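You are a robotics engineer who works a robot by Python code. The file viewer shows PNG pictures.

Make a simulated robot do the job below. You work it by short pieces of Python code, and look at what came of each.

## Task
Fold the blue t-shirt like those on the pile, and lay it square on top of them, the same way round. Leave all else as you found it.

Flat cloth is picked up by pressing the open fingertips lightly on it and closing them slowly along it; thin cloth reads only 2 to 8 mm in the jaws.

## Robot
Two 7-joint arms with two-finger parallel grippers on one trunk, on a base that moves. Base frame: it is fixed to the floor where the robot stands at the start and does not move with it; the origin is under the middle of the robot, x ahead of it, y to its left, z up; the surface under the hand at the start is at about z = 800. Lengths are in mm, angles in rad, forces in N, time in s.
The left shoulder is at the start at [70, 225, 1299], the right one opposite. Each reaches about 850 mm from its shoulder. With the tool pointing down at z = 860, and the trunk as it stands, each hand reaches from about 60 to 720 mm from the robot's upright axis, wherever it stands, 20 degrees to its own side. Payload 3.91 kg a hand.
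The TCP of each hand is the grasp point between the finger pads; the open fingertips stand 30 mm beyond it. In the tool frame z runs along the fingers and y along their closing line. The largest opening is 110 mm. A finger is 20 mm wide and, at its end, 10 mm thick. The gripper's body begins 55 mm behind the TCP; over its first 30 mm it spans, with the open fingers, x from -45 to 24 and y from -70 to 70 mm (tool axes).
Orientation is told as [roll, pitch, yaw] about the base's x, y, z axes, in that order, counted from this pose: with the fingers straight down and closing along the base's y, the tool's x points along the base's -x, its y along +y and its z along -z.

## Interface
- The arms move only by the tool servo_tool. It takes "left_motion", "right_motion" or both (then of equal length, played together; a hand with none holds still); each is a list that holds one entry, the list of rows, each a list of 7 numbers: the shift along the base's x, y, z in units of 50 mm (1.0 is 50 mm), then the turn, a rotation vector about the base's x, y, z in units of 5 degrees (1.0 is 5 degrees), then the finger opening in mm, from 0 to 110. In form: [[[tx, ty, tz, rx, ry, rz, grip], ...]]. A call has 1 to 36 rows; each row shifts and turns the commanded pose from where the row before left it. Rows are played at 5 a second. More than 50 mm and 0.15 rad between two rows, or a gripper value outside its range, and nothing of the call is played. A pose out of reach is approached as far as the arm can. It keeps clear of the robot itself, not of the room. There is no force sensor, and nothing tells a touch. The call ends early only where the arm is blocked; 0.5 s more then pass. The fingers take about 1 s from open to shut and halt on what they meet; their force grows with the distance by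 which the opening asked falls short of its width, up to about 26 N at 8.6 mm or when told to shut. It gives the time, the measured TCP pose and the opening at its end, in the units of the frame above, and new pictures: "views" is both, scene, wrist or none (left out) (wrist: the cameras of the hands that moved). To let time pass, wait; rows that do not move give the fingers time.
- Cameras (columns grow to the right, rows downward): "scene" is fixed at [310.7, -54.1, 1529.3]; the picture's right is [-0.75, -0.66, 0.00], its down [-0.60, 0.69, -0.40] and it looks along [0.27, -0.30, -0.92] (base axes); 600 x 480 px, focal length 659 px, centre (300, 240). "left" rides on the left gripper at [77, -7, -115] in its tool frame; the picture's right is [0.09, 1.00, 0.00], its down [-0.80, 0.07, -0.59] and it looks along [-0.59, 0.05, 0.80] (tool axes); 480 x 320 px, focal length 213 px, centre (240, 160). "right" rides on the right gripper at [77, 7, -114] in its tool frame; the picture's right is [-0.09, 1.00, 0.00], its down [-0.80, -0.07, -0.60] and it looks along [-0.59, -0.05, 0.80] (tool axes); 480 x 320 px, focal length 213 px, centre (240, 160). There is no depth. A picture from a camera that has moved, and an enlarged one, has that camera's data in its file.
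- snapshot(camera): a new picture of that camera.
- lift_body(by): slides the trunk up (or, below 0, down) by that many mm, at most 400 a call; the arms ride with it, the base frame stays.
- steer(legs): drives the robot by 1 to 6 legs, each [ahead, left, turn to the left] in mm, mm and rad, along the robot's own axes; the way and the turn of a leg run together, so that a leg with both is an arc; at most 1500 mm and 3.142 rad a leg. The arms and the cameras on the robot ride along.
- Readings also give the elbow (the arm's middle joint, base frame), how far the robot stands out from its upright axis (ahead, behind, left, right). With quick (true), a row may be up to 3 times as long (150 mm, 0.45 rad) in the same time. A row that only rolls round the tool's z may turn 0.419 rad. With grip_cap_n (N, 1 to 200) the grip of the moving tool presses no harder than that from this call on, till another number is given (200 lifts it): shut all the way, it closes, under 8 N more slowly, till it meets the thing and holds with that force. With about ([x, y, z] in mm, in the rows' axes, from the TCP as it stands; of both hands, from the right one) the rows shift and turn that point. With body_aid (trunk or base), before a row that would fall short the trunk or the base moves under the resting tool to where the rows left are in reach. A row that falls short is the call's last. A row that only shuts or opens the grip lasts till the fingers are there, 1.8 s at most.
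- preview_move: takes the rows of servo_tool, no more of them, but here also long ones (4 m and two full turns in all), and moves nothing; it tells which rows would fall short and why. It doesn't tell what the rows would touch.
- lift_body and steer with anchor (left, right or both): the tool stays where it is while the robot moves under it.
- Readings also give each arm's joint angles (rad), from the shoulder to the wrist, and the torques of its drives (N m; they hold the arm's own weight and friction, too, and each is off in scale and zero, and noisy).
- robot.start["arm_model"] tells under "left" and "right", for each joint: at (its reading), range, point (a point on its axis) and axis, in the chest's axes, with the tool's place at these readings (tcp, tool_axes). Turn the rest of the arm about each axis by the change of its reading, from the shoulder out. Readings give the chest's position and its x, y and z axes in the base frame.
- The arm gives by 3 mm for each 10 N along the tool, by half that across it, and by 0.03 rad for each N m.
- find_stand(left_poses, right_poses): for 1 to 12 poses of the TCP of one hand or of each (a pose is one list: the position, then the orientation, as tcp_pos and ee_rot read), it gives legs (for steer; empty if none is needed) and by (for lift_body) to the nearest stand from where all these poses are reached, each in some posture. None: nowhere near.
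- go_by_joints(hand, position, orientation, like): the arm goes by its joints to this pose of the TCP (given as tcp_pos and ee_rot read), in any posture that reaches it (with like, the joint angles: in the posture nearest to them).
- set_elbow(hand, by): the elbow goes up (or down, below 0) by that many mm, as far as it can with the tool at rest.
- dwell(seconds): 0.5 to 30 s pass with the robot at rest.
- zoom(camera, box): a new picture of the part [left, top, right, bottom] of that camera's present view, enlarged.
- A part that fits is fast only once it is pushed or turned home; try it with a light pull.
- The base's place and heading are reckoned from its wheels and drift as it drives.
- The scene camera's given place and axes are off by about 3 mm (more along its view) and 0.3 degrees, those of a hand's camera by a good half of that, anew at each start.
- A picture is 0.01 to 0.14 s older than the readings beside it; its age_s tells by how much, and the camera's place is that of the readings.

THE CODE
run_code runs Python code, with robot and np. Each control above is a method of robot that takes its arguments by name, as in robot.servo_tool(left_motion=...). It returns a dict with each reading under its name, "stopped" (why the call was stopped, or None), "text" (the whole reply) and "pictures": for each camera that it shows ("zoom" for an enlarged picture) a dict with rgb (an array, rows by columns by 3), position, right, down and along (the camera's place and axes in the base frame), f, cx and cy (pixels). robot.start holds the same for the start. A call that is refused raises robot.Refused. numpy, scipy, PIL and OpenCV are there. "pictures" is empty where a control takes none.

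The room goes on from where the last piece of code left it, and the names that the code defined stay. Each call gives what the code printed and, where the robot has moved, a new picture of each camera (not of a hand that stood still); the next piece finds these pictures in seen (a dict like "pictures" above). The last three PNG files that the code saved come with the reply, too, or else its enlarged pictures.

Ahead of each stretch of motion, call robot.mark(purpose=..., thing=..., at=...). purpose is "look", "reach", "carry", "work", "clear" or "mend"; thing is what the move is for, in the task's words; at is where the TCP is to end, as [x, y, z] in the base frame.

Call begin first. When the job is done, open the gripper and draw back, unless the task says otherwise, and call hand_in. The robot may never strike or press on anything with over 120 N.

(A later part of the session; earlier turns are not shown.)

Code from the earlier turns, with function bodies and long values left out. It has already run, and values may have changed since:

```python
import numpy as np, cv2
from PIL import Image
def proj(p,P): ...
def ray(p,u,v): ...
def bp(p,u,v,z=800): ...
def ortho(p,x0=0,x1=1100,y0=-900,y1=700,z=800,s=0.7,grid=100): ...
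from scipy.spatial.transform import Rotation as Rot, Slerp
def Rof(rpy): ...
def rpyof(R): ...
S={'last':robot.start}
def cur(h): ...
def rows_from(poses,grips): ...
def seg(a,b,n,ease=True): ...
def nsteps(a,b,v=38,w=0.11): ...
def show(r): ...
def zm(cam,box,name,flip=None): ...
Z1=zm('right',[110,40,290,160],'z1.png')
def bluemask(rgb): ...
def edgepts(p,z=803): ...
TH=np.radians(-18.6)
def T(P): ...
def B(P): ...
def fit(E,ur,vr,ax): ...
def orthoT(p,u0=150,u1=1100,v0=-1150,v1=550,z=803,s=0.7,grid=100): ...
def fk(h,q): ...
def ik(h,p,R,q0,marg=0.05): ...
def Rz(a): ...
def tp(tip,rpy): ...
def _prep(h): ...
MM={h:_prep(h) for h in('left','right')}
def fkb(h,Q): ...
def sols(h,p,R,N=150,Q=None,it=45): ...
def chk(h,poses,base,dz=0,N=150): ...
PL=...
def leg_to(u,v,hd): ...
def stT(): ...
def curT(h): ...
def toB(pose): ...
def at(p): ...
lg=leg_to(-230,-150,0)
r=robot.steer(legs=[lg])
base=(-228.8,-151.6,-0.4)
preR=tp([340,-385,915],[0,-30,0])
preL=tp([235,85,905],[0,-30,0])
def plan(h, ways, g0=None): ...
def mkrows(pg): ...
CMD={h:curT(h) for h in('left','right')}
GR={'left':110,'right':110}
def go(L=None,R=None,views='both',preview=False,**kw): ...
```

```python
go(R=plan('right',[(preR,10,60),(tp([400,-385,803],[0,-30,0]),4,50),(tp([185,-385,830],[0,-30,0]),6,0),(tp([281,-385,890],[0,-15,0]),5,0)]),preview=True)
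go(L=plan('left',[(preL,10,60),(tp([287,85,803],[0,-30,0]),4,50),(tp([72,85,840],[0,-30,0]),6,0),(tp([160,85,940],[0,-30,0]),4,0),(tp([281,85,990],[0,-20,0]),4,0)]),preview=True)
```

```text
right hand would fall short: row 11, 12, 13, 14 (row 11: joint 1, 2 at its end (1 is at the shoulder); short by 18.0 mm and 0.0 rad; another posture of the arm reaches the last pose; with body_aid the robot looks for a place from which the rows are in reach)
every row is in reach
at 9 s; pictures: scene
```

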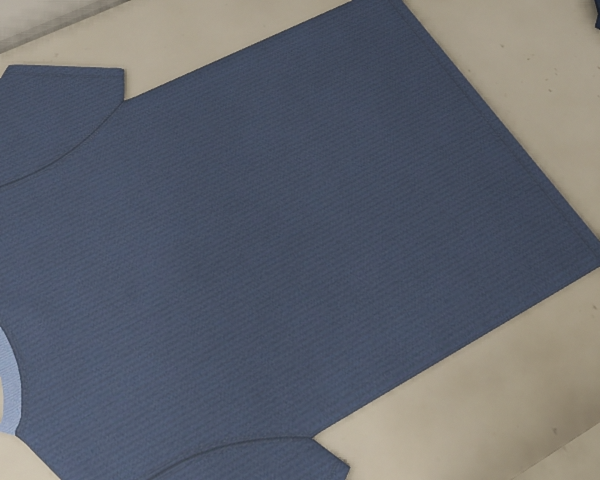

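```python
def gj(h,pose,like):
    p,R=toB(pose); r=robot.go_by_joints(hand=h,position=[float(x) for x in p],orientation=[float(x) for x in rpyof(R)],like=[float(x) for x in like])
    S['last']=r; CMD[h]=pose; stT(); print(h,'dev',(curT(h)[0]-CMD[h][0]).round(1)); return r
robot.mark(purpose='reach',thing='blue t-shirt, near hem corner',at=at(preR[0]))
r=gj('right',preR,[0.9,0.9,-1.2,1.8,-0.85,-0.7,1.9]); print(r['text'][:200])
if r['stopped'] is None:
    robot.mark(purpose='reach',thing='blue t-shirt, near sleeve',at=at(preL[0]))
    r=go(L=plan('left',[(preL,9,70)]))
    pl=r['pictures']['left']; pr=robot.snapshot(camera='right')['pictures']['right']
    Image.fromarray(orthoT(pl,u0=200,u1=600,v0=-150,v1=350,s=2,grid=50)).save('o1.png')
    Image.fromarray(orthoT(pr,u0=300,u1=700,v0=-650,v1=-150,s=2,grid=50)).save('o2.png')
```

```text
t 12.2 stopped None base [-228.7 -151.6] -0.4 chest z 1297.9 out [577.0, 265.0, 453.0, 535.0]
left tcp [ 252.7   72.7 1095.3] tip [ 267.1   85.  1072. ] rpy [  0.2 -39.1  40.2] grip 110.2 q [ 0.35  0.56 -0.51  2.24  0.04 -2.02  1.16] elb [ -50.  225. 1060.] tq [9.59, 2.44, 5.62, 5.48, 0.43, 0.32, -0.11]
right tcp [ 324.8 -384.5  942.1] tip [ 339.7 -384.4  916.1] rpy [  0.4 -29.9  -0.4] grip 110.0 q [ 0.98  0.96 -1.23  1.78 -1.   -0.66  2.08] elb [  -3. -610. 1198.] tq [13.52, 3.18, 7.48, 0.6, 0.83, -0.28, -0.19]
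right dev [-0.2  0.5  1.1]
time: 12.2
left_tcp_pos: [262.7, -11.7, 1095.3]
left_ee_rot: [0.004, -0.683, 0.377]
left_grip_width: 110.2
left_joint angles: [0.349, 0.565, -0.51, 2.243, 0.044, -2.018, 1.162]
left_joint torques: [9.
t 14.5 stopped None base [-228.7 -151.6] -0.4 chest z 1298.2 out [578.0, 265.0, 294.0, 535.0]
left tcp [220.9  86.5 931.6] tip [235.9  86.5 905.6] rpy [  0.1 -30.1   0. ] grip 70.1 q [-0.3  -0.03  0.09  2.19 -0.16 -1.36  0.09] elb [-225.   70. 1004.] tq [3.72, 0.51, 0.35, 8.9, -0.12, 0.61, -0.08]
right tcp [ 325.7 -384.2  940.6] tip [ 340.7 -384.1  914.6] rpy [  0.4 -29.9  -0.5] grip 110.0 q [ 0.98  0.96 -1.22  1.78 -1.   -0.66  2.07] elb [  -3. -610. 1198.] tq [13.96, 2.4, 7.28, 0.42, 0.78, -0.37, -0.16]
left dev [0.9 1.5 0.6] [ 0.1 -0.1  0.1]
at 14 s; pictures: scene, right, left, o1.png, o2.png
```

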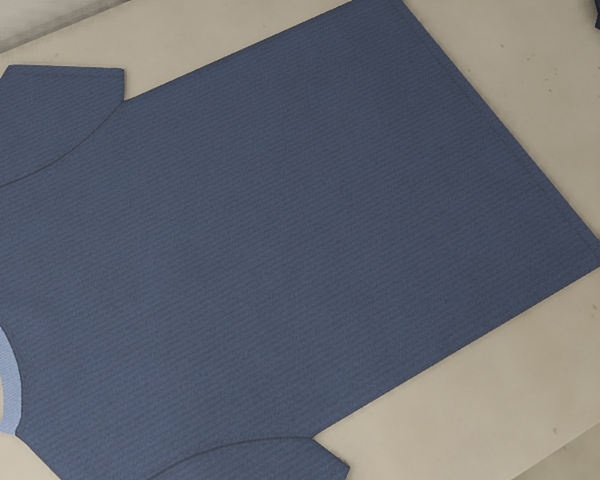

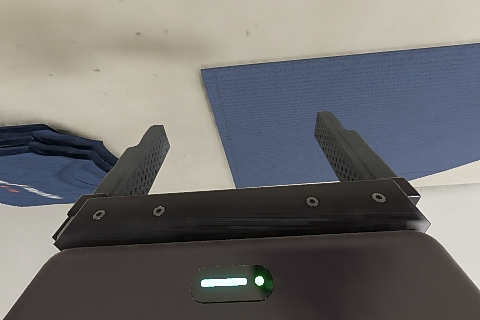

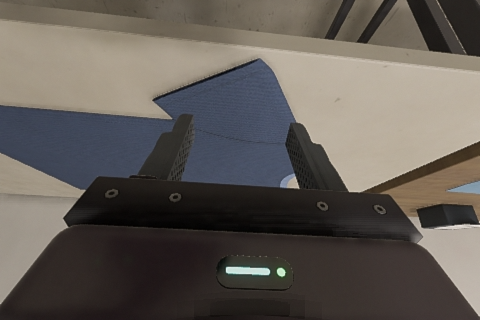

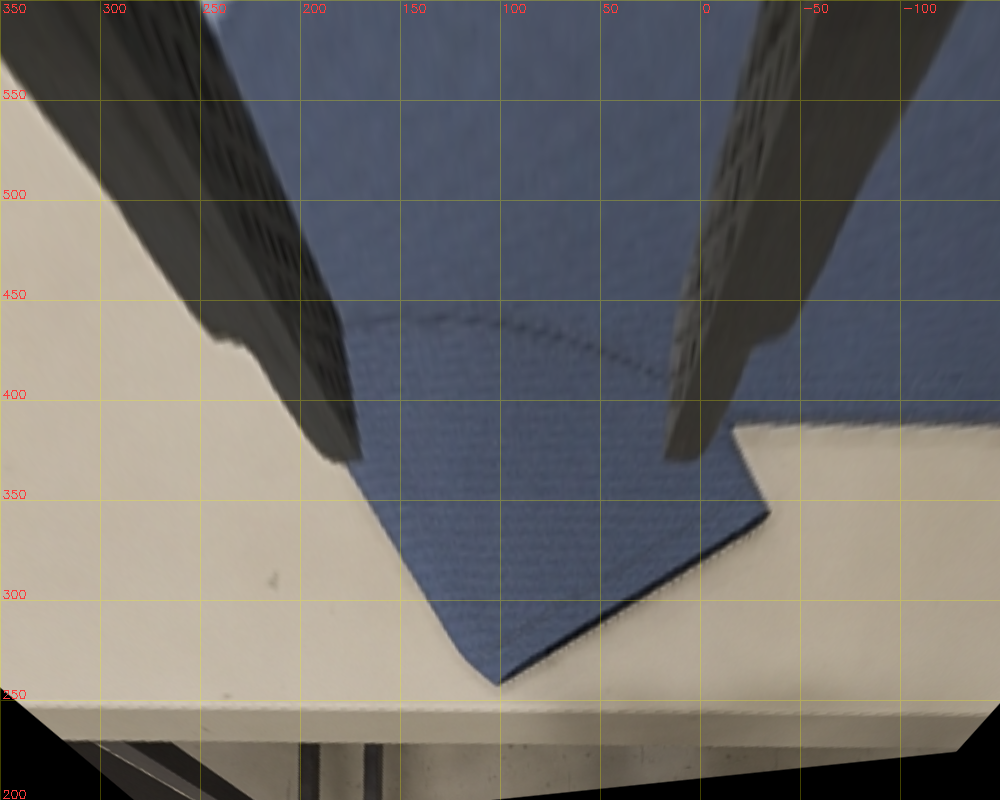

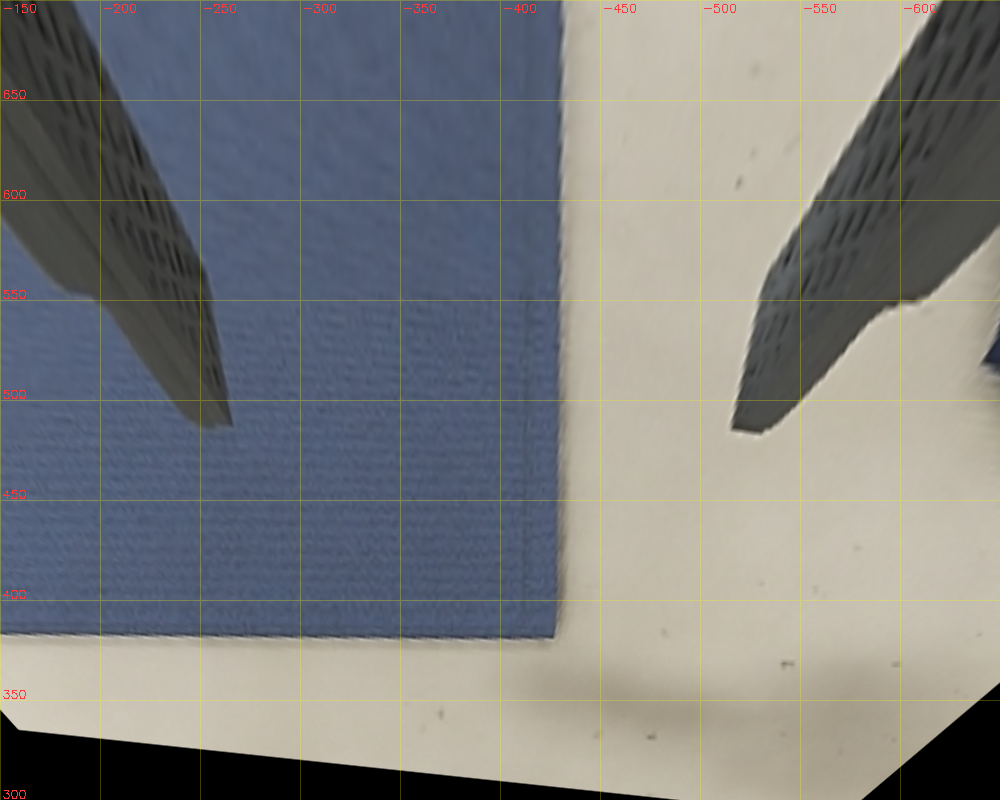

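```python
ZL=zm('left',[190,40,310,120],'z1.png'); ZR=zm('right',[170,40,260,100],'z2.png'); ZP=zm('right',[0,110,150,210],'z3.png')
```

```text
at 14 s; pictures: z1.png, z2.png, z3.png
```

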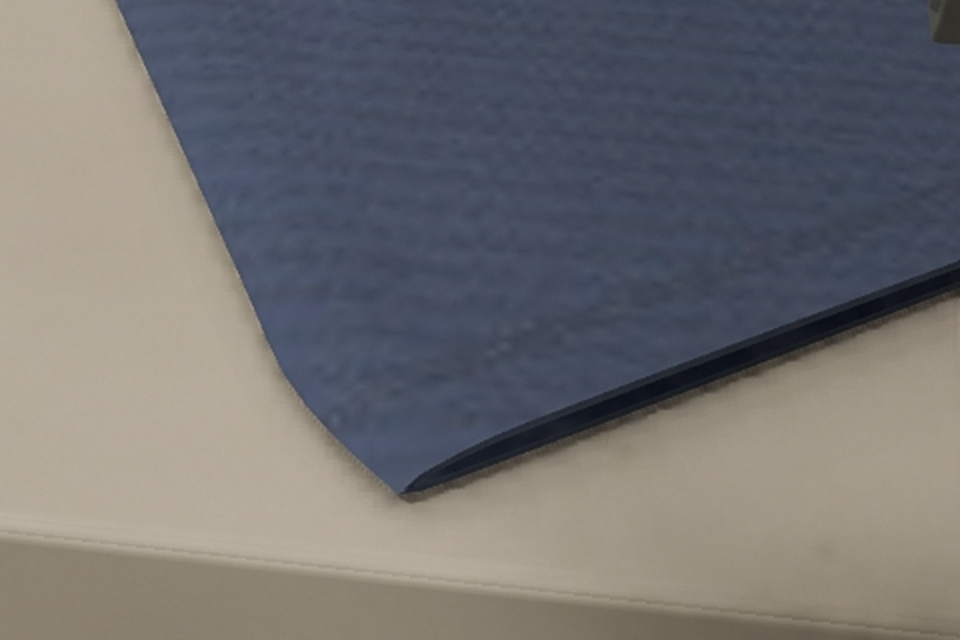

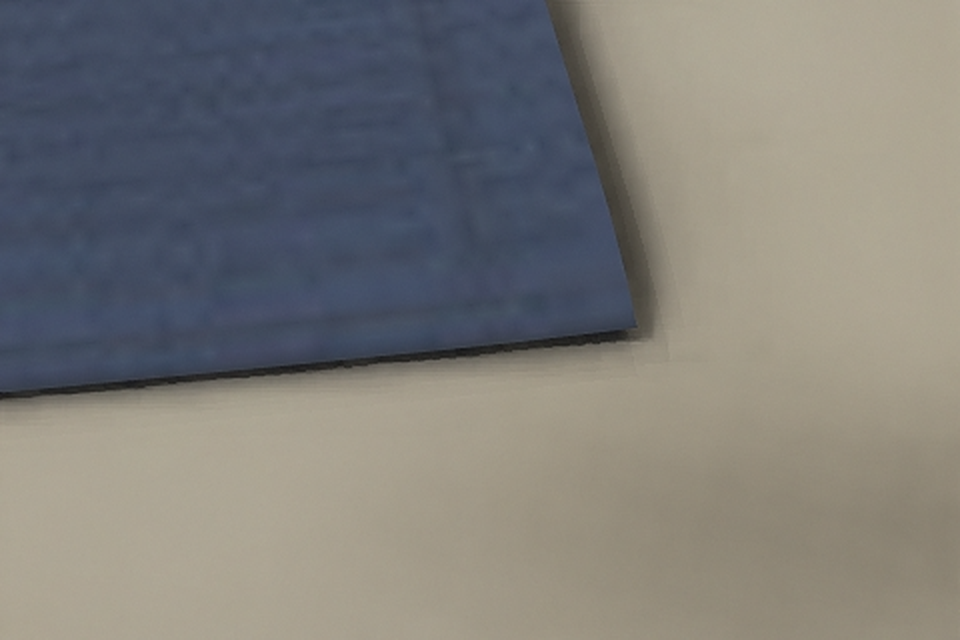

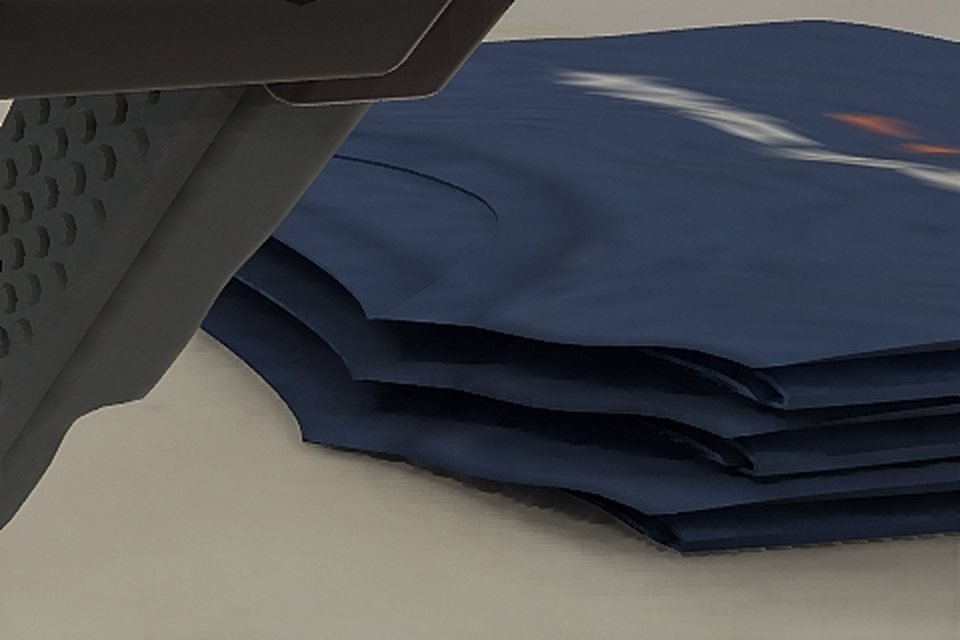

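```python
def tri(pa,uva,pb,uvb):
    A=np.zeros((3,3));b=np.zeros(3);ds=[]
    for p,uv in((pa,uva),(pb,uvb)):
        d=ray(p,*uv); d/=np.linalg.norm(d); M=np.eye(3)-np.outer(d,d); A+=M; b+=M@p['position']; ds.append((M,p['position']))
    X=np.linalg.solve(A,b); return T(X).round(1), round(float(np.linalg.norm(ds[0][0]@(X-ds[0][1]))),1)
fl=lambda x,y:(480-x/2,320-y/2)
print('pile neck top',tri(Z1,fl(393,455),ZP,fl(368,320)),'mid',tri(Z1,fl(365,467),ZP,fl(353,379)),'bottom',tri(Z1,fl(322,489),ZP,fl(303,440)))
print('corner bottom',tri(Z1,fl(476,600),ZP,fl(682,551)),'front neck',tri(Z1,fl(445,335),ZP,fl(497,218)), 'print',tri(Z1,fl(567,187),ZP,fl(880,124)))
gL=tp([300,88,806],[0,-30,0]); gR=tp([409,-390,806],[0,-30,0])
up=lambda p,d:(p[0]+np.array(d,float),p[1])
robot.mark(purpose='reach',thing='blue t-shirt, near sleeve and hem corner',at=at(gL[0]))
r=go(L=plan('left',[(up(gL,[-3,0,16]),6,50),(gL,4,50)]),R=plan('right',[(up(gR,[-3,0,16]),6,46),(gR,4,46)]))
```

```text
pile neck top (array([ 513.5, -646. ,  841.4]), 1.2) mid (array([ 516.6, -648.6,  822. ]), 1.2) bottom (array([ 518.6, -639.8,  802.5]), 1.3)
corner bottom (array([ 452.2, -688. ,  804.5]), 0.7) front neck (array([ 549.1, -707.3,  851.9]), 2.6) print (array([ 607.4, -891. ,  850.5]), 2.7)
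t 16.8 stopped None base [-228.7 -151.6] -0.4 chest z 1298.1 out [645.0, 265.0, 298.0, 479.0]
left tcp [286.1  88.5 832.9] tip [301.1  88.6 806.9] rpy [  0.1 -30.    0.2] grip 50.2 q [-0.13  0.04  0.04  1.76 -0.11 -1.1   0.1 ] elb [-175.   88.  999.] tq [6.36, 1.44, 0.85, 7.45, 0.05, 0.27, -0.08]
right tcp [ 393.5 -389.6  832.5] tip [ 408.5 -389.7  806.5] rpy [ -0.1 -30.   -0.2] grip 45.9 q [ 0.93  0.71 -1.35  1.28 -0.65 -0.55  1.75] elb [  36. -557. 1159.] tq [14.7, 1.38, 5.35, 0.2, 0.62, -0.02, -0.19]
left dev [1.1 0.5 0.9] [ 0.  -0.   0.2]
right dev [-0.5  0.4  0.5] [-0.  -0.  -0.2]
at 17 s; pictures: scene, right, left
```

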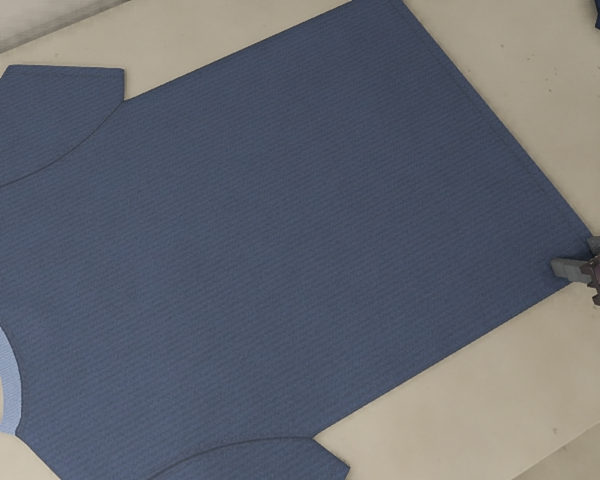

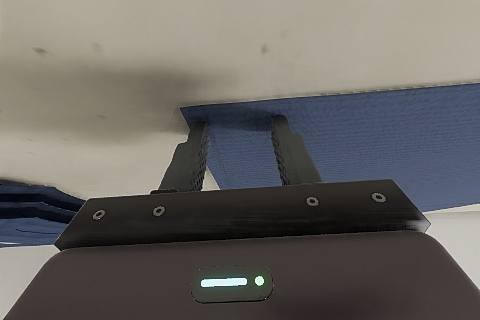

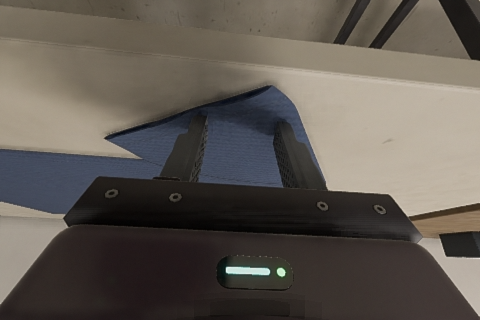

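```python
ZL2=zm('left',[180,70,315,160],'z1.png'); ZR2=zm('right',[165,80,300,170],'z2.png')
sn=robot.snapshot(camera='right')['pictures']['right']
print('specks',tri(pr,(54,61),sn,(101,117)) )
print('hem corner',tri(ZR,fl(637,327),ZR2,((179.5-165)*480/135,(107.5-80)*480/135)))
print('sleeve tip',tri(ZL,fl(401,494),ZL2,((272.5-180)*480/135,(85-70)*480/135)))
```

```text
specks (array([ 238.4, -390.7,  936. ]), 38.2)
hem corner (array([ 379.1, -427.2,  804.8]), 0.3)
sleeve tip (array([255.8, 101.8, 804.1]), 0.3)
at 17 s; pictures: z1.png, z2.png
```

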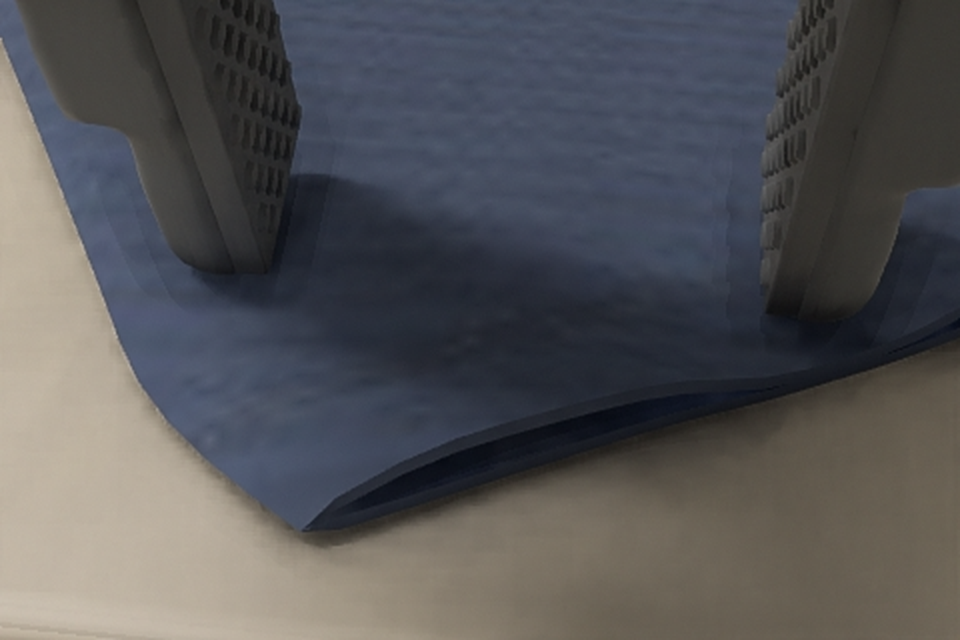

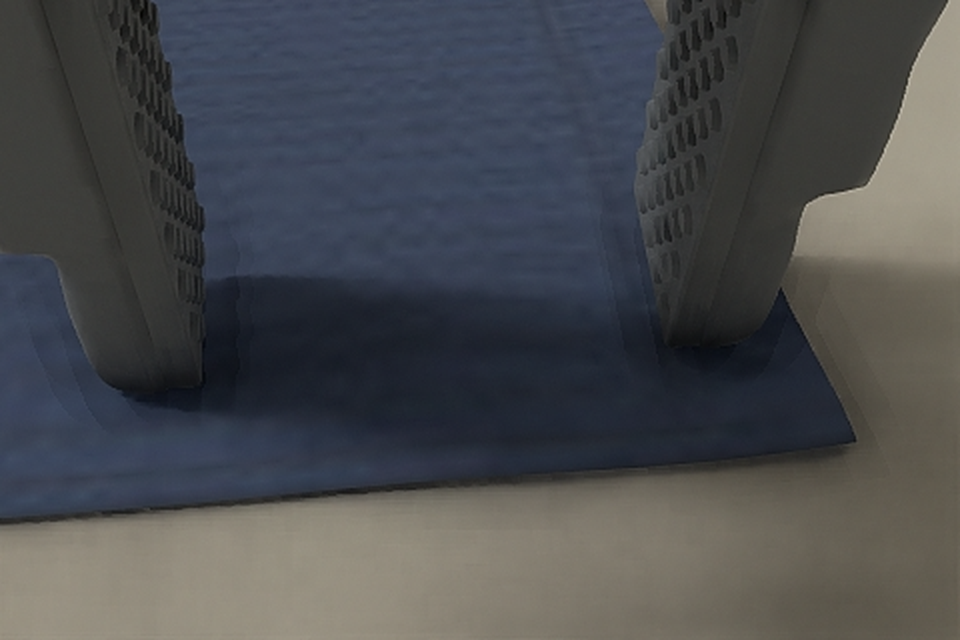

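```python
robot.mark(purpose='work',thing='blue t-shirt, pinch near sleeve and hem corner',at=at(up(gL,[0,0,-2])[0]))
r=go(L=plan('left',[(up(gL,[0,0,-2.2]),1,50),(up(gL,[0,0,-2.2]),10,0,False),(up(gL,[0,0,-2.2]),3,0)]),
     R=plan('right',[(up(gR,[0,0,-2.2]),1,46),(up(gR,[0,12,-2.2]),10,0,False),(up(gR,[0,12,-2.2]),3,0)]))
ZL2=zm('left',[150,50,330,170],'z1.png'); ZR2=zm('right',[150,50,330,170],'z2.png')
```

```text
t 19.7 stopped None base [-228.7 -151.6] -0.4 chest z 1298.5 out [646.0, 265.0, 298.0, 475.0]
left tcp [288.4  88.3 833.1] tip [303.5  88.4 807.2] rpy [  0.2 -30.3  -0.1] grip 5.9 q [-0.12  0.04  0.04  1.75 -0.1  -1.1   0.1 ] elb [-172.   89.  998.] tq [4.66, 1.17, 1.33, 6.24, 0.1, -0.04, -0.08]
right tcp [ 393.7 -378.7  832.7] tip [ 408.8 -378.9  806.8] rpy [ -0.3 -30.3   0.2] grip 5.3 q [ 0.93  0.69 -1.35  1.28 -0.65 -0.57  1.75] elb [  37. -551. 1153.] tq [13.0, 1.08, 4.34, 0.41, 0.12, 0.15, -0.16]
left dev [3.4 0.3 3.3] [ 0.1 -0.3  0. ]
right dev [-0.3 -0.7  2.9] [-0.3 -0.3 -0. ]
at 20 s; pictures: scene, right, left, z1.png, z2.png
```

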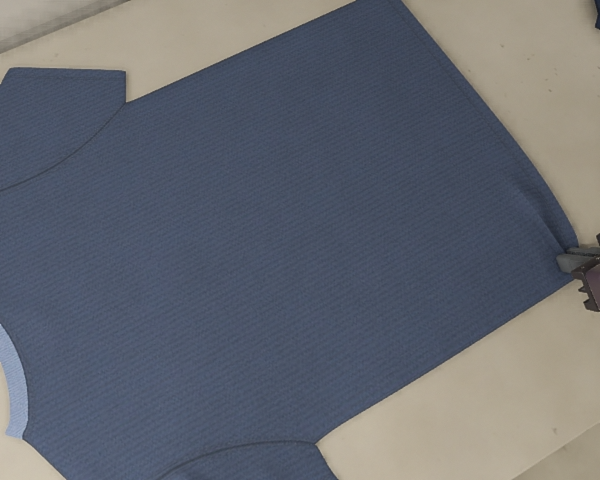

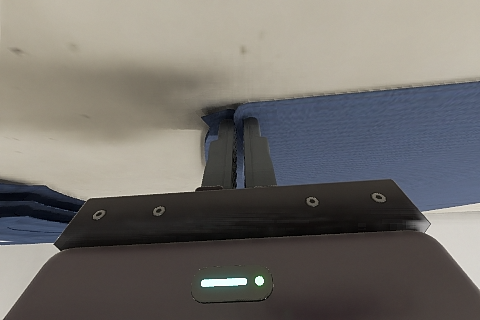

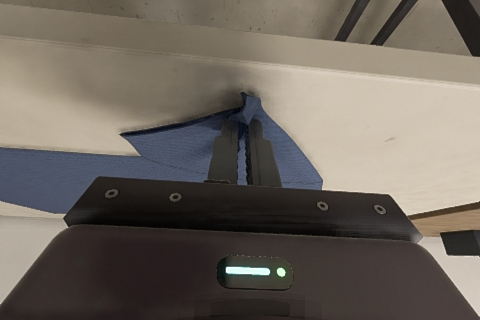

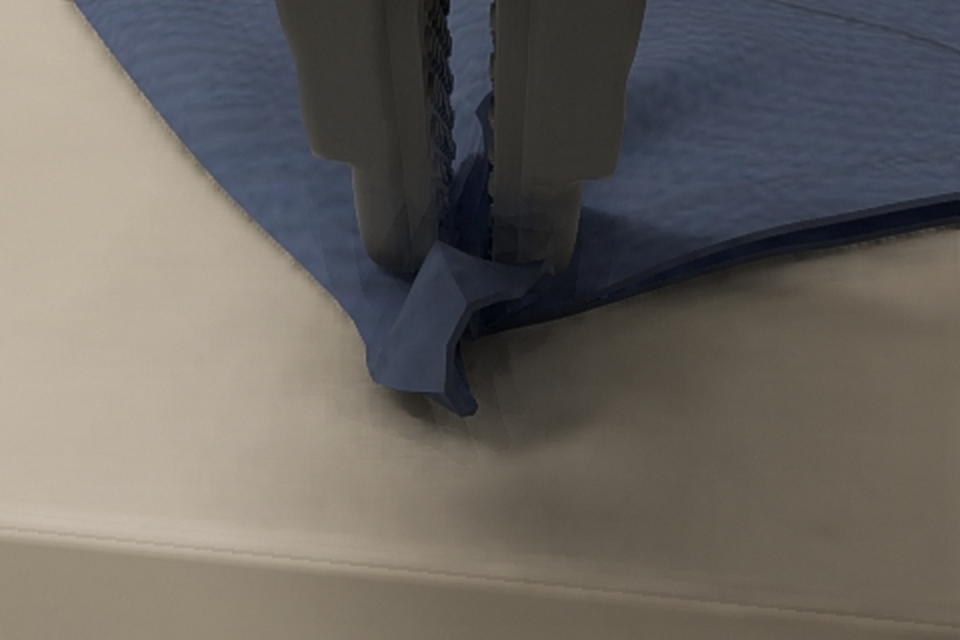

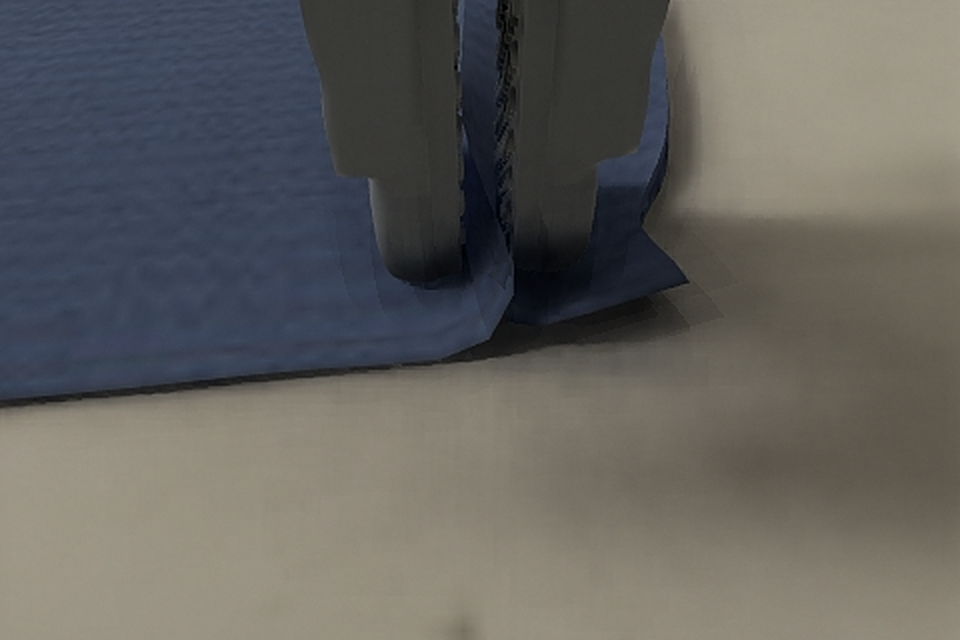

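```python
a1=up(CMD['left'],[-15,0,22]); a2=up(CMD['left'],[-212,0,35])
b1=up(CMD['right'],[-15,0,18]); b2=up(CMD['right'],[-212,0,25])
L=plan('left',[(a1,3,0,False),(a2,12,0)]); R=plan('right',[(b1,3,0,False),(b2,12,0)])
if go(L=L,R=R,preview=True):
    robot.mark(purpose='work',thing='blue t-shirt, draw it closer by its near side',at=at(a2[0]))
    r=go(L=L,R=R); P3=r['pictures']
    Image.fromarray(orthoT(P3['scene'],u0=100,u1=1000,v0=-700,v1=400,s=1.0,grid=50)).save('o1.png')
```

```text
every row is in reach
t 23.3 stopped None base [-228.7 -151.6] -0.4 chest z 1298.5 out [434.0, 265.0, 296.0, 563.0]
left tcp [ 74.7  89.1 865.2] tip [ 89.6  89.2 839.2] rpy [  0.2 -29.9   0. ] grip 3.6 q [-0.9   0.01  0.07  2.34 -0.11 -0.91  0.1 ] elb [-375.   83. 1096.] tq [-3.47, 0.82, 0.9, 9.24, 0.17, 0.6, -0.1]
right tcp [ 182.7 -377.7  854.2] tip [ 197.7 -377.8  828.2] rpy [ -0.2 -29.9   0.1] grip 5.3 q [ 0.7   1.16 -1.46  2.08 -0.45 -0.87  1.87] elb [ -71. -644. 1197.] tq [8.94, 4.47, 5.2, 1.89, 0.66, -0.36, -0.15]
left dev [1.7 1.1 0.4] [0.2 0.1 0.2]
right dev [ 0.7  0.3 -0.6] [-0.2  0.1 -0. ]
at 24 s; pictures: scene, right, left, o1.png
```

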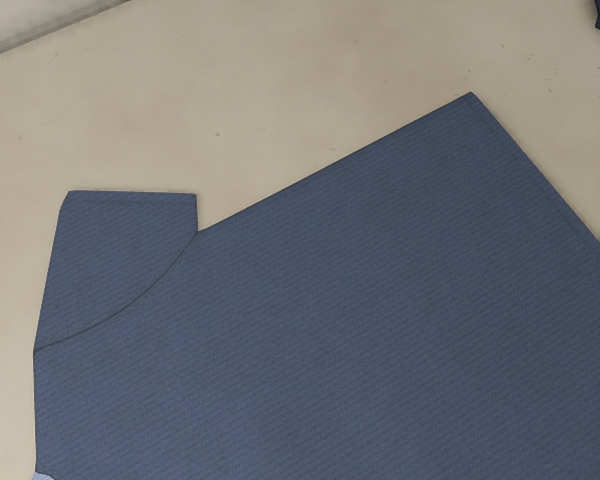

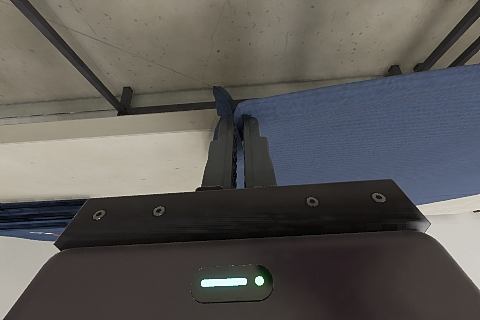

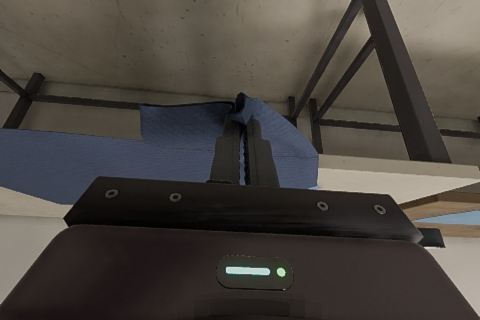

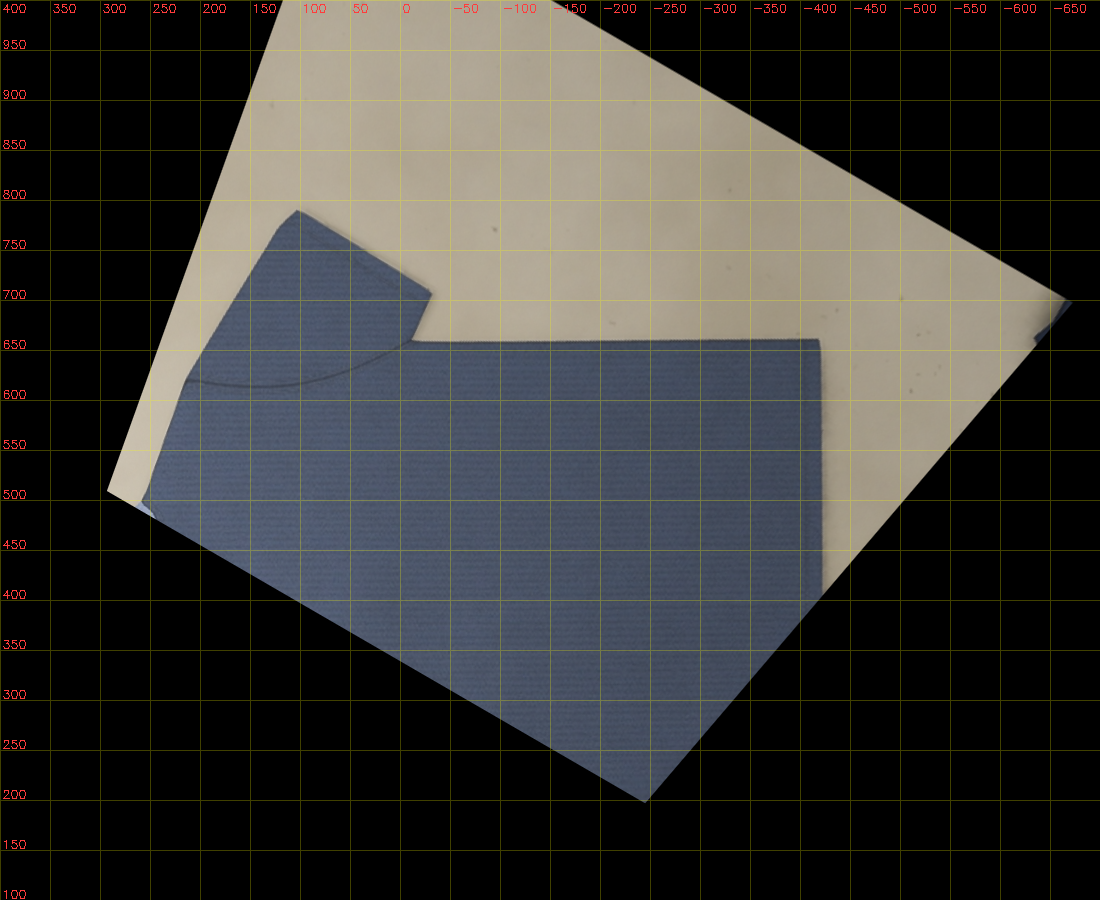

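```python
def curve(h,tips,rpys,grips):
    ps=[CMD[h]]+[tp(t,r) for t,r in zip(tips,rpys)]; return ps,list(grips)
def tipof(p): return p[0]+30*p[1][:,2]
n=11; ts=np.arange(1,n+1)/n; ts=0.6*ts+0.4*ts*ts*(3-2*ts)
def arc(h,uc,a0,a1,r0,r1,v1,p0,p1,ts,z0=807):
    t0=tipof(CMD[h]); an=a0+(a1-a0)*ts; rr=r0+(r1-r0)*ts
    return curve(h,[[uc-r*np.cos(a),t0[1]+(v1-t0[1])*t,z0+r*np.sin(a)] for a,r,t in zip(an,rr,ts)],[[0,p0+(p1-p0)*t,0] for t in ts],[0]*len(ts))
def pol(h,uc,z0=807):
    t=tipof(CMD[h]); return np.arctan2(t[2]-z0,uc-t[0]),np.hypot(t[2]-z0,uc-t[0])
aL,rL=pol('left',283); aR,rR=pol('right',283); print(aL,rL,aR,rR)
L=arc('left',283,aL,np.radians(95),rL,180,88,-30,-15,ts); R=arc('right',283,aR,np.radians(95),rR,78,-378,-30,-12,ts)
if go(L=L,R=R,preview=True):
    robot.mark(purpose='work',thing='blue t-shirt, fold the near side over',at=at(L[0][-1][0]))
    r=go(L=L,R=R)
```

```text
0.16165393377886378 197.57590946266703 0.24825913249647874 88.72000901713209
every row is in reach
t 30.3 stopped None base [-228.7 -151.6] -0.4 chest z 1298.5 out [546.0, 265.0, 528.0, 512.0]
left tcp [ 294.5   88.3 1015.4] tip [302.2  88.5 986.4] rpy [  0.2 -14.9   0.2] grip 3.6 q [ 1.43  0.95 -1.46  1.82 -1.41 -0.28  2.41] elb [  37.  305. 1271.] tq [14.58, 1.22, 9.56, 1.07, 0.27, -0.1, -0.07]
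right tcp [ 284.6 -378.4  914.1] tip [ 290.8 -378.4  884.8] rpy [ -0.1 -12.    0.2] grip 5.3 q [ 1.05  0.84 -1.27  1.66 -1.32 -0.48  2.23] elb [  26. -585. 1200.] tq [15.22, 1.52, 6.95, 0.09, 0.27, -0.21, -0.21]
left dev [3.6 0.3 0.1] [0.2 0.1 0.3]
right dev [ 1.  -0.4  0.1] [-0.1 -0.   0.1]
at 31 s; pictures: scene, right, left
```

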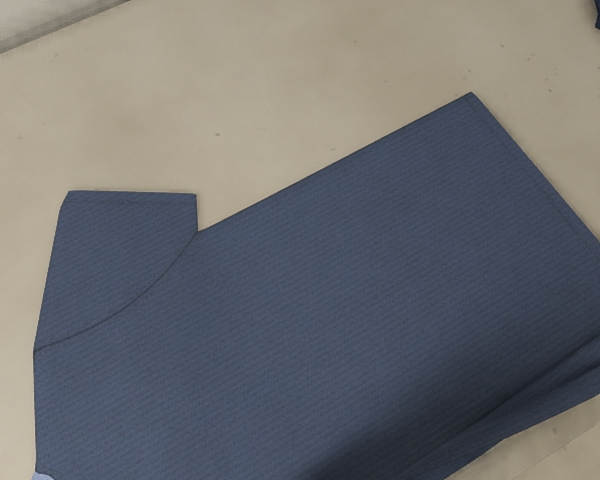

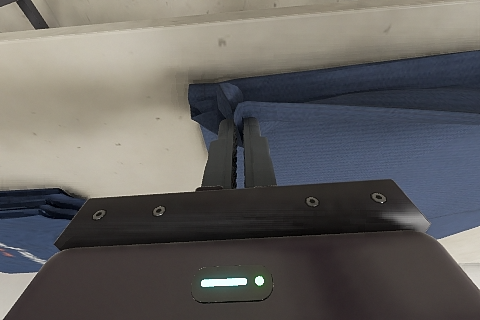

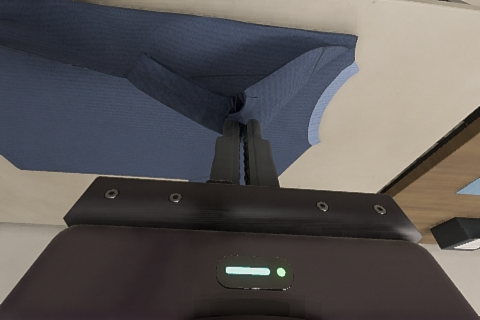

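```python
zm('left',[0,0,375,250],'z1.png'); zm('right',[165,10,480,220],'z2.png')
n=10; ts=np.arange(1,n+1)/n; ts=0.6*ts+0.4*ts*ts*(3-2*ts)
aL,rL=pol('left',283); aR,rR=pol('right',283)
for p1 in(0,-10):
    L=arc('left',283,aL,np.radians(174),rL,168,88,-15,p1,ts); R=arc('right',283,aR,np.radians(168),rR,60,-378,-12,20,ts)
    go(L=L,R=R,preview=True)
Image.open('z1.png').save('z1.png');Image.open('z2.png').save('z2.png')
```

```text
left hand would fall short: row 9, 10 (row 9: joint 3 at its end (1 is at the shoulder); short by 11.0 mm and 0.017 rad; another posture of the arm reaches the last pose; with body_aid the robot looks for a place from which the rows are in reach)
right hand would fall short: row 8, 9 (row 8: joint 5 at its end (1 is at the shoulder); short by 6.0 mm and 0.035 rad; another posture of the arm reaches the last pose; with body_aid the robot looks for a place from which the rows are in reach)
right hand would fall short: row 8, 9 (row 8: joint 5 at its end (1 is at the shoulder); short by 6.0 mm and 0.035 rad; another posture of the arm reaches the last pose; with body_aid the robot looks for a place from which the rows are in reach)
at 31 s; pictures: scene, z1.png, z2.png
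```

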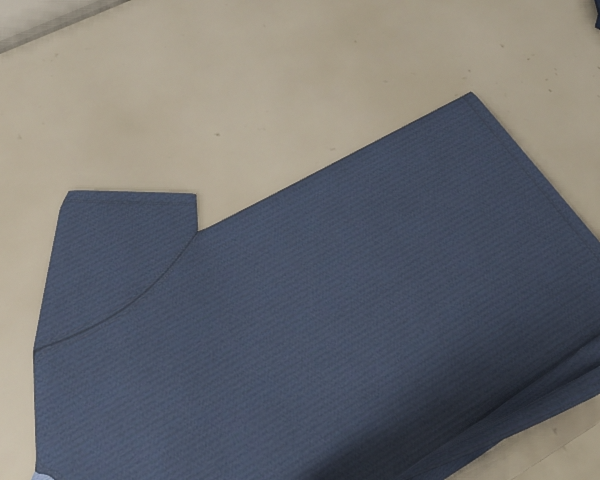

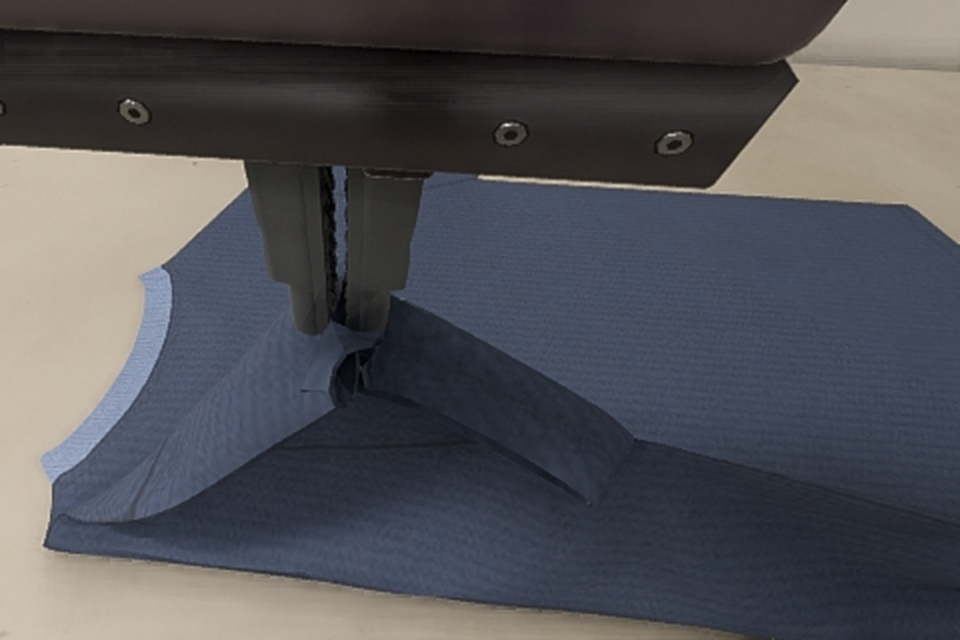

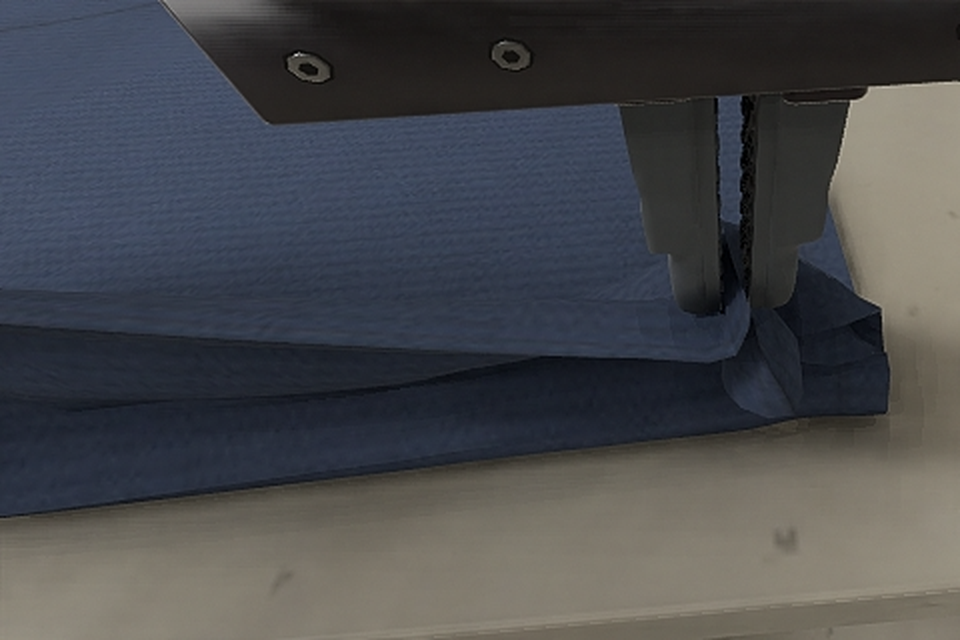

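```python
PL=[tp([300,88,986],[0,-15,0]),tp([350,88,975],[0,15,0]),tp([410,88,930],[0,30,0]),tp([455,88,825],[0,30,0]),tp([455,88,825],[0,42,0])]
PR=[tp([290,-378,885],[0,-12,0]),tp([320,-378,870],[0,25,0]),tp([345,-378,820],[0,42,0])]
for base,dz in [((-10,-150,0),60),((-10,-150,0),140),((-60,-150,0),60),((-10,-220,0),100)]:
    print(base,dz); chk('left',PL,base,dz); chk('right',PR,base,dz)
```

```text
(-10, -150, 0) 60
left [ 292.   88. 1015.] [  0. -15.   0.] n 40 marg 0.03 [ 0.43  1.28 -0.8   2.48 -1.43 -0.66  2.58] elb z 1272 (1112..1417)
left [ 358.   88. 1004.] [ 0. 15.  0.] n 27 marg 0.22 [ 1.78  0.86 -2.18  1.94 -1.24  0.2   2.59] elb z 1390 (1335..1477)
left [425.  88. 956.] [ 0. 30.  0.] n 21 marg 0.15 [ 1.67  0.41 -2.42  1.31 -1.18  0.69  2.36] elb z 1372 (1327..1391)
left [470.  88. 851.] [ 0. 30.  0.] n 52 marg 0.15 [ 0.73 -0.02 -0.3   0.42  1.23 -1.86 -1.1 ] elb z 1148 (1099..1207)
left [475.  88. 847.] [ 0. 42.  0.] n 49 marg 0.18 [ 0.84 -0.01 -0.1   0.22  0.41 -1.82 -0.39] elb z 1174 (1153..1191)
right [ 284. -378.  914.] [  0. -12.   0.] n 62 marg 0.29 [-0.11  1.03 -0.53  2.22 -1.15 -0.93  2.08] elb z 1194 (1091..1360)
right [ 333. -378.  897.] [ 0. 25.  0.] n 20 marg 0.31 [ 1.45  0.68 -2.17  1.64 -1.16  0.22  2.5 ] elb z 1319 (1253..1374)
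right [ 365. -378.  842.] [ 0. 42.  0.] n 11 marg 0.11 [ 1.29 -0.21  2.46  0.92  1.2   0.82 -2.23] elb z 1262 (1232..1275)
(-10, -150, 0) 140
left [ 292.   88. 1015.] [  0. -15.   0.] n 71 marg 0.24 [-0.32  0.94 -0.22  2.28 -1.22 -0.97  1.96] elb z 1259 (1162..1444)
left [ 358.   88. 1004.] [ 0. 15.  0.] n 11 marg 0.35 [ 1.58  0.78 -2.22  1.78 -1.1   0.1   2.53] elb z 1429 (1341..1476)
left [425.  88. 956.] [ 0. 30.  0.] n 14 marg 0.18 [ 1.43  0.33 -2.38  1.05 -1.14  0.65  2.28] elb z 1385 (1336..1406)
left [470.  88. 851.] [ 0. 30.  0.] n 54 marg 0.31 [ 0.68  0.03  0.01  0.34 -0.03 -1.55  0.  ] elb z 1218 (1218..1248)
left [475.  88. 847.] [ 0. 42.  0.] NONE
right [ 284. -378.  914.] [  0. -12.   0.] n 81 marg 0.51 [-0.28  0.9  -0.54  2.01 -0.66 -0.96  1.53] elb z 1247 (1189..1388)
right [ 333. -378.  897.] [ 0. 25.  0.] n 29 marg 0.26 [ 1.11  0.61 -1.93  1.34 -1.21  0.07  2.31] elb z 1320 (1138..1389)
right [ 365. -378.  842.] [ 0. 42.  0.] n 42 marg 0.31 [ 0.56  0.08  0.14  0.34 -1.   -1.7   0.88] elb z 1198 (1162..1234)
(-60, -150, 0) 60
left [ 292.   88. 1015.] [  0. -15.   0.] n 58 marg 0.17 [ 1.14  1.25 -1.48  2.35 -1.28 -0.54  2.57] elb z 1313 (1077..1519)
left [ 358.   88. 1004.] [ 0. 15.  0.] n 34 marg 0.28 [ 1.82  0.72 -2.26  1.75 -1.18  0.32  2.53] elb z 1404 (1340..1454)
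left [425.  88. 956.] [ 0. 30.  0.] n 23 marg 0.00 [ 1.5   0.28 -2.26  0.85 -1.47  0.68  2.03] elb z 1325 (1323..1364)
left [470.  88. 851.] [ 0. 30.  0.] n 39 marg 0.30 [ 0.82  0.06  0.07  0.35 -0.43 -1.71  0.36] elb z 1169 (1153..1213)
left [475.  88. 847.] [ 0. 42.  0.] NONE
right [ 284. -378.  914.] [  0. -12.   0.] n 61 marg 0.40 [-0.39  0.04 -0.23  2.11  1.05 -1.47 -0.84] elb z 1074 (1066..1377)
right [ 333. -378.  897.] [ 0. 25.  0.] n 16 marg 0.30 [ 1.51  0.54 -2.26  1.45 -1.12  0.38  2.45] elb z 1330 (1261..1369)
right [ 365. -378.  842.] [ 0. 42.  0.] n 14 marg 0.02 [ 0.78  0.08  0.41  0.17 -1.31 -1.98  1.19] elb z 1160 (1157..1181)
(-10, -220, 0) 100
left [ 292.   88. 1015.] [  0. -15.   0.] n 77 marg 0.16 [-0.5   0.02  0.06  2.35  1.14 -1.63 -1.16] elb z 1125 (1124..1549)
left [ 358.   88. 1004.] [ 0. 15.  0.] n 23 marg 0.26 [ 1.76  0.97 -2.31  1.83 -1.17  0.15  2.37] elb z 1419 (1348..1509)
left [425.  88. 956.] [ 0. 30.  0.] n 19 marg 0.20 [ 1.5  -0.2   2.29  1.14  1.19  0.66 -2.47] elb z 1366 (1323..1402)
left [470.  88. 851.] [ 0. 30.  0.] n 42 marg 0.36 [ 0.7   0.19  0.12  0.4  -0.74 -1.65  0.52] elb z 1186 (1156..1234)
left [475.  88. 847.] [ 0. 42.  0.] NONE
right [ 284. -378.  914.] [  0. -12.   0.] n 82 marg 0.43 [ 0.4   0.91 -1.21  2.08 -1.02 -1.01  2.27] elb z 1218 (1136..1380)
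right [ 333. -378.  897.] [ 0. 25.  0.] n 27 marg 0.33 [ 1.39  0.43 -2.23  1.51 -1.03  0.27  2.65] elb z 1337 (1098..1383)
right [ 365. -378.  842.] [ 0. 42.  0.] n 24 marg 0.07 [ 0.62 -0.18 -0.39  0.29  1.4  -1.92 -1.13] elb z 1171 (1116..1258)
at 31 s; pictures: none, as the robot has not moved
```

```python
def track(h,path,q=None,sub=2):
    # path: list of (poseT, base, dz); returns joints, min margin, max error
    q=np.array(S['last'][h+'_joint angles']) if q is None else np.array(q,float); rg=MM[h]['rg']; out=[]
    for (p,R),base,dz in path:
        Rb=Rz(np.radians(base[2])); pc=Rb.T@(np.array(p)-[base[0],base[1],0])-[6,-4,1298+dz]; Rc=Rb.T@R
        for k in range(12*sub):
            a,b,P,A=fkb(h,q[None]); e=np.r_[(pc-a[0])/250,Rot.from_matrix(Rc@b[0].T).as_rotvec()]
            J=np.concatenate([np.cross(A[0],a[0]-P[0])/250,A[0]],1).T
            Jp=J.T@np.linalg.inv(J@J.T+0.001*np.eye(6)); dq=Jp@e
            if k<12*sub-4:
                g=np.exp(-(q-rg[:,0])/0.15)-np.exp(-(rg[:,1]-q)/0.15); nv=np.linalg.svd(J)[2][-1]
                dq=dq+nv*np.clip(0.15*(nv@g)/max(np.abs(g).max(),0.05),-0.02,0.02)
            dq/=max(1,np.abs(dq).max()/0.2); q=np.clip(q+dq,rg[:,0],rg[:,1])
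        m=np.minimum(q-rg[:,0],rg[:,1]-q); out.append((q.copy(),m.min(),m.argmin()+1,250*np.linalg.norm(e),P[0][3]))
    return out
def summ(o): return ' '.join('%.2f(%d)%s'%(m,j,'!%.0f'%e if e>3 else '') for q,m,j,e,_ in o)
def chain(ways,n=4):
    ps=[ways[0]]
    for a,b in zip(ways[:-1],ways[1:]): ps+=seg(a,b,n,False)
    return ps
for ub in(0,30):
  for dz in (0,):
    for pe in (20,30,35):
        for h,v,mid,end in(('left',88,[[340,980,0],[400,935,pe*.8]],455),('right',-378,[[300,882,0],[325,860,pe*.8]],345)):
            m0=tp([mid[0][0],v,mid[0][1]],[0,mid[0][2],0])
            path=[(p,(-229,-152,0),0) for p in chain([CMD[h],m0],2)]+[(m0,(u,-152,0),dz*(u+229)/(ub+229)) for u in np.linspace(-229,ub,5)]
            path+=[(p,(ub,-152,0),dz) for p in chain([m0,tp([mid[1][0],v,mid[1][1]],[0,mid[1][2],0]),tp([end,v,822],[0,pe,0])],3)]
            print(ub,dz,pe,h,summ(track(h,path)))
```

```text
0 0 20 left 0.19(5) 0.27(5) 0.30(5) 0.30(5) 0.29(5) 0.27(5) 0.24(5) 0.18(4) 0.18(4) 0.23(5) 0.24(5) 0.25(5) 0.27(5) 0.29(5) 0.29(5)
0 0 20 right 0.26(5) 0.31(5) 0.37(5) 0.37(5) 0.36(5) 0.35(5) 0.32(5) 0.23(4) 0.23(4) 0.30(5) 0.30(5) 0.30(5) 0.31(5) 0.32(5) 0.32(5)
0 0 30 left 0.19(5) 0.27(5) 0.30(5) 0.30(5) 0.29(5) 0.27(5) 0.24(5) 0.18(4) 0.18(4) 0.23(5) 0.23(5) 0.22(5) 0.22(5) 0.22(5) 0.18(5)
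0 0 30 right 0.26(5) 0.31(5) 0.37(5) 0.37(5) 0.36(5) 0.35(5) 0.32(5) 0.23(4) 0.23(4) 0.30(5) 0.29(5) 0.28(5) 0.28(5) 0.28(5) 0.28(5)
0 0 35 left 0.19(5) 0.27(5) 0.30(5) 0.30(5) 0.29(5) 0.27(5) 0.24(5) 0.18(4) 0.18(4) 0.22(5) 0.23(5) 0.20(5) 0.19(5) 0.17(5) 0.00(3)!8
0 0 35 right 0.26(5) 0.31(5) 0.37(5) 0.37(5) 0.36(5) 0.35(5) 0.32(5) 0.23(4) 0.23(4) 0.29(5) 0.29(5) 0.27(5) 0.27(5) 0.26(5) 0.25(5)
30 0 20 left 0.19(5) 0.27(5) 0.30(5) 0.30(5) 0.29(5) 0.27(5) 0.23(5) 0.08(4) 0.08(4) 0.21(5) 0.23(5) 0.24(5) 0.27(5) 0.29(5) 0.31(5)
30 0 20 right 0.26(5) 0.31(5) 0.37(5) 0.37(5) 0.36(5) 0.34(5) 0.31(5) 0.15(4) 0.15(4) 0.25(4) 0.29(5) 0.29(5) 0.30(5) 0.31(5) 0.32(5)
30 0 30 left 0.19(5) 0.27(5) 0.30(5) 0.30(5) 0.29(5) 0.27(5) 0.23(5) 0.08(4) 0.08(4) 0.21(5) 0.22(5) 0.22(5) 0.23(5) 0.24(5) 0.22(5)
30 0 30 right 0.26(5) 0.31(5) 0.37(5) 0.37(5) 0.36(5) 0.34(5) 0.31(5) 0.15(4) 0.15(4) 0.28(5) 0.28(5) 0.28(5) 0.29(5) 0.29(5) 0.29(5)
30 0 35 left 0.19(5) 0.27(5) 0.30(5) 0.30(5) 0.29(5) 0.27(5) 0.23(5) 0.08(4) 0.08(4) 0.21(5) 0.22(5) 0.20(5) 0.21(5) 0.20(5) 0.16(3)
30 0 35 right 0.26(5) 0.31(5) 0.37(5) 0.37(5) 0.36(5) 0.34(5) 0.31(5) 0.15(4) 0.15(4) 0.28(5) 0.28(5) 0.27(5) 0.27(5) 0.27(5) 0.27(5)
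at 31 s; pictures: none, as the robot has not moved
```

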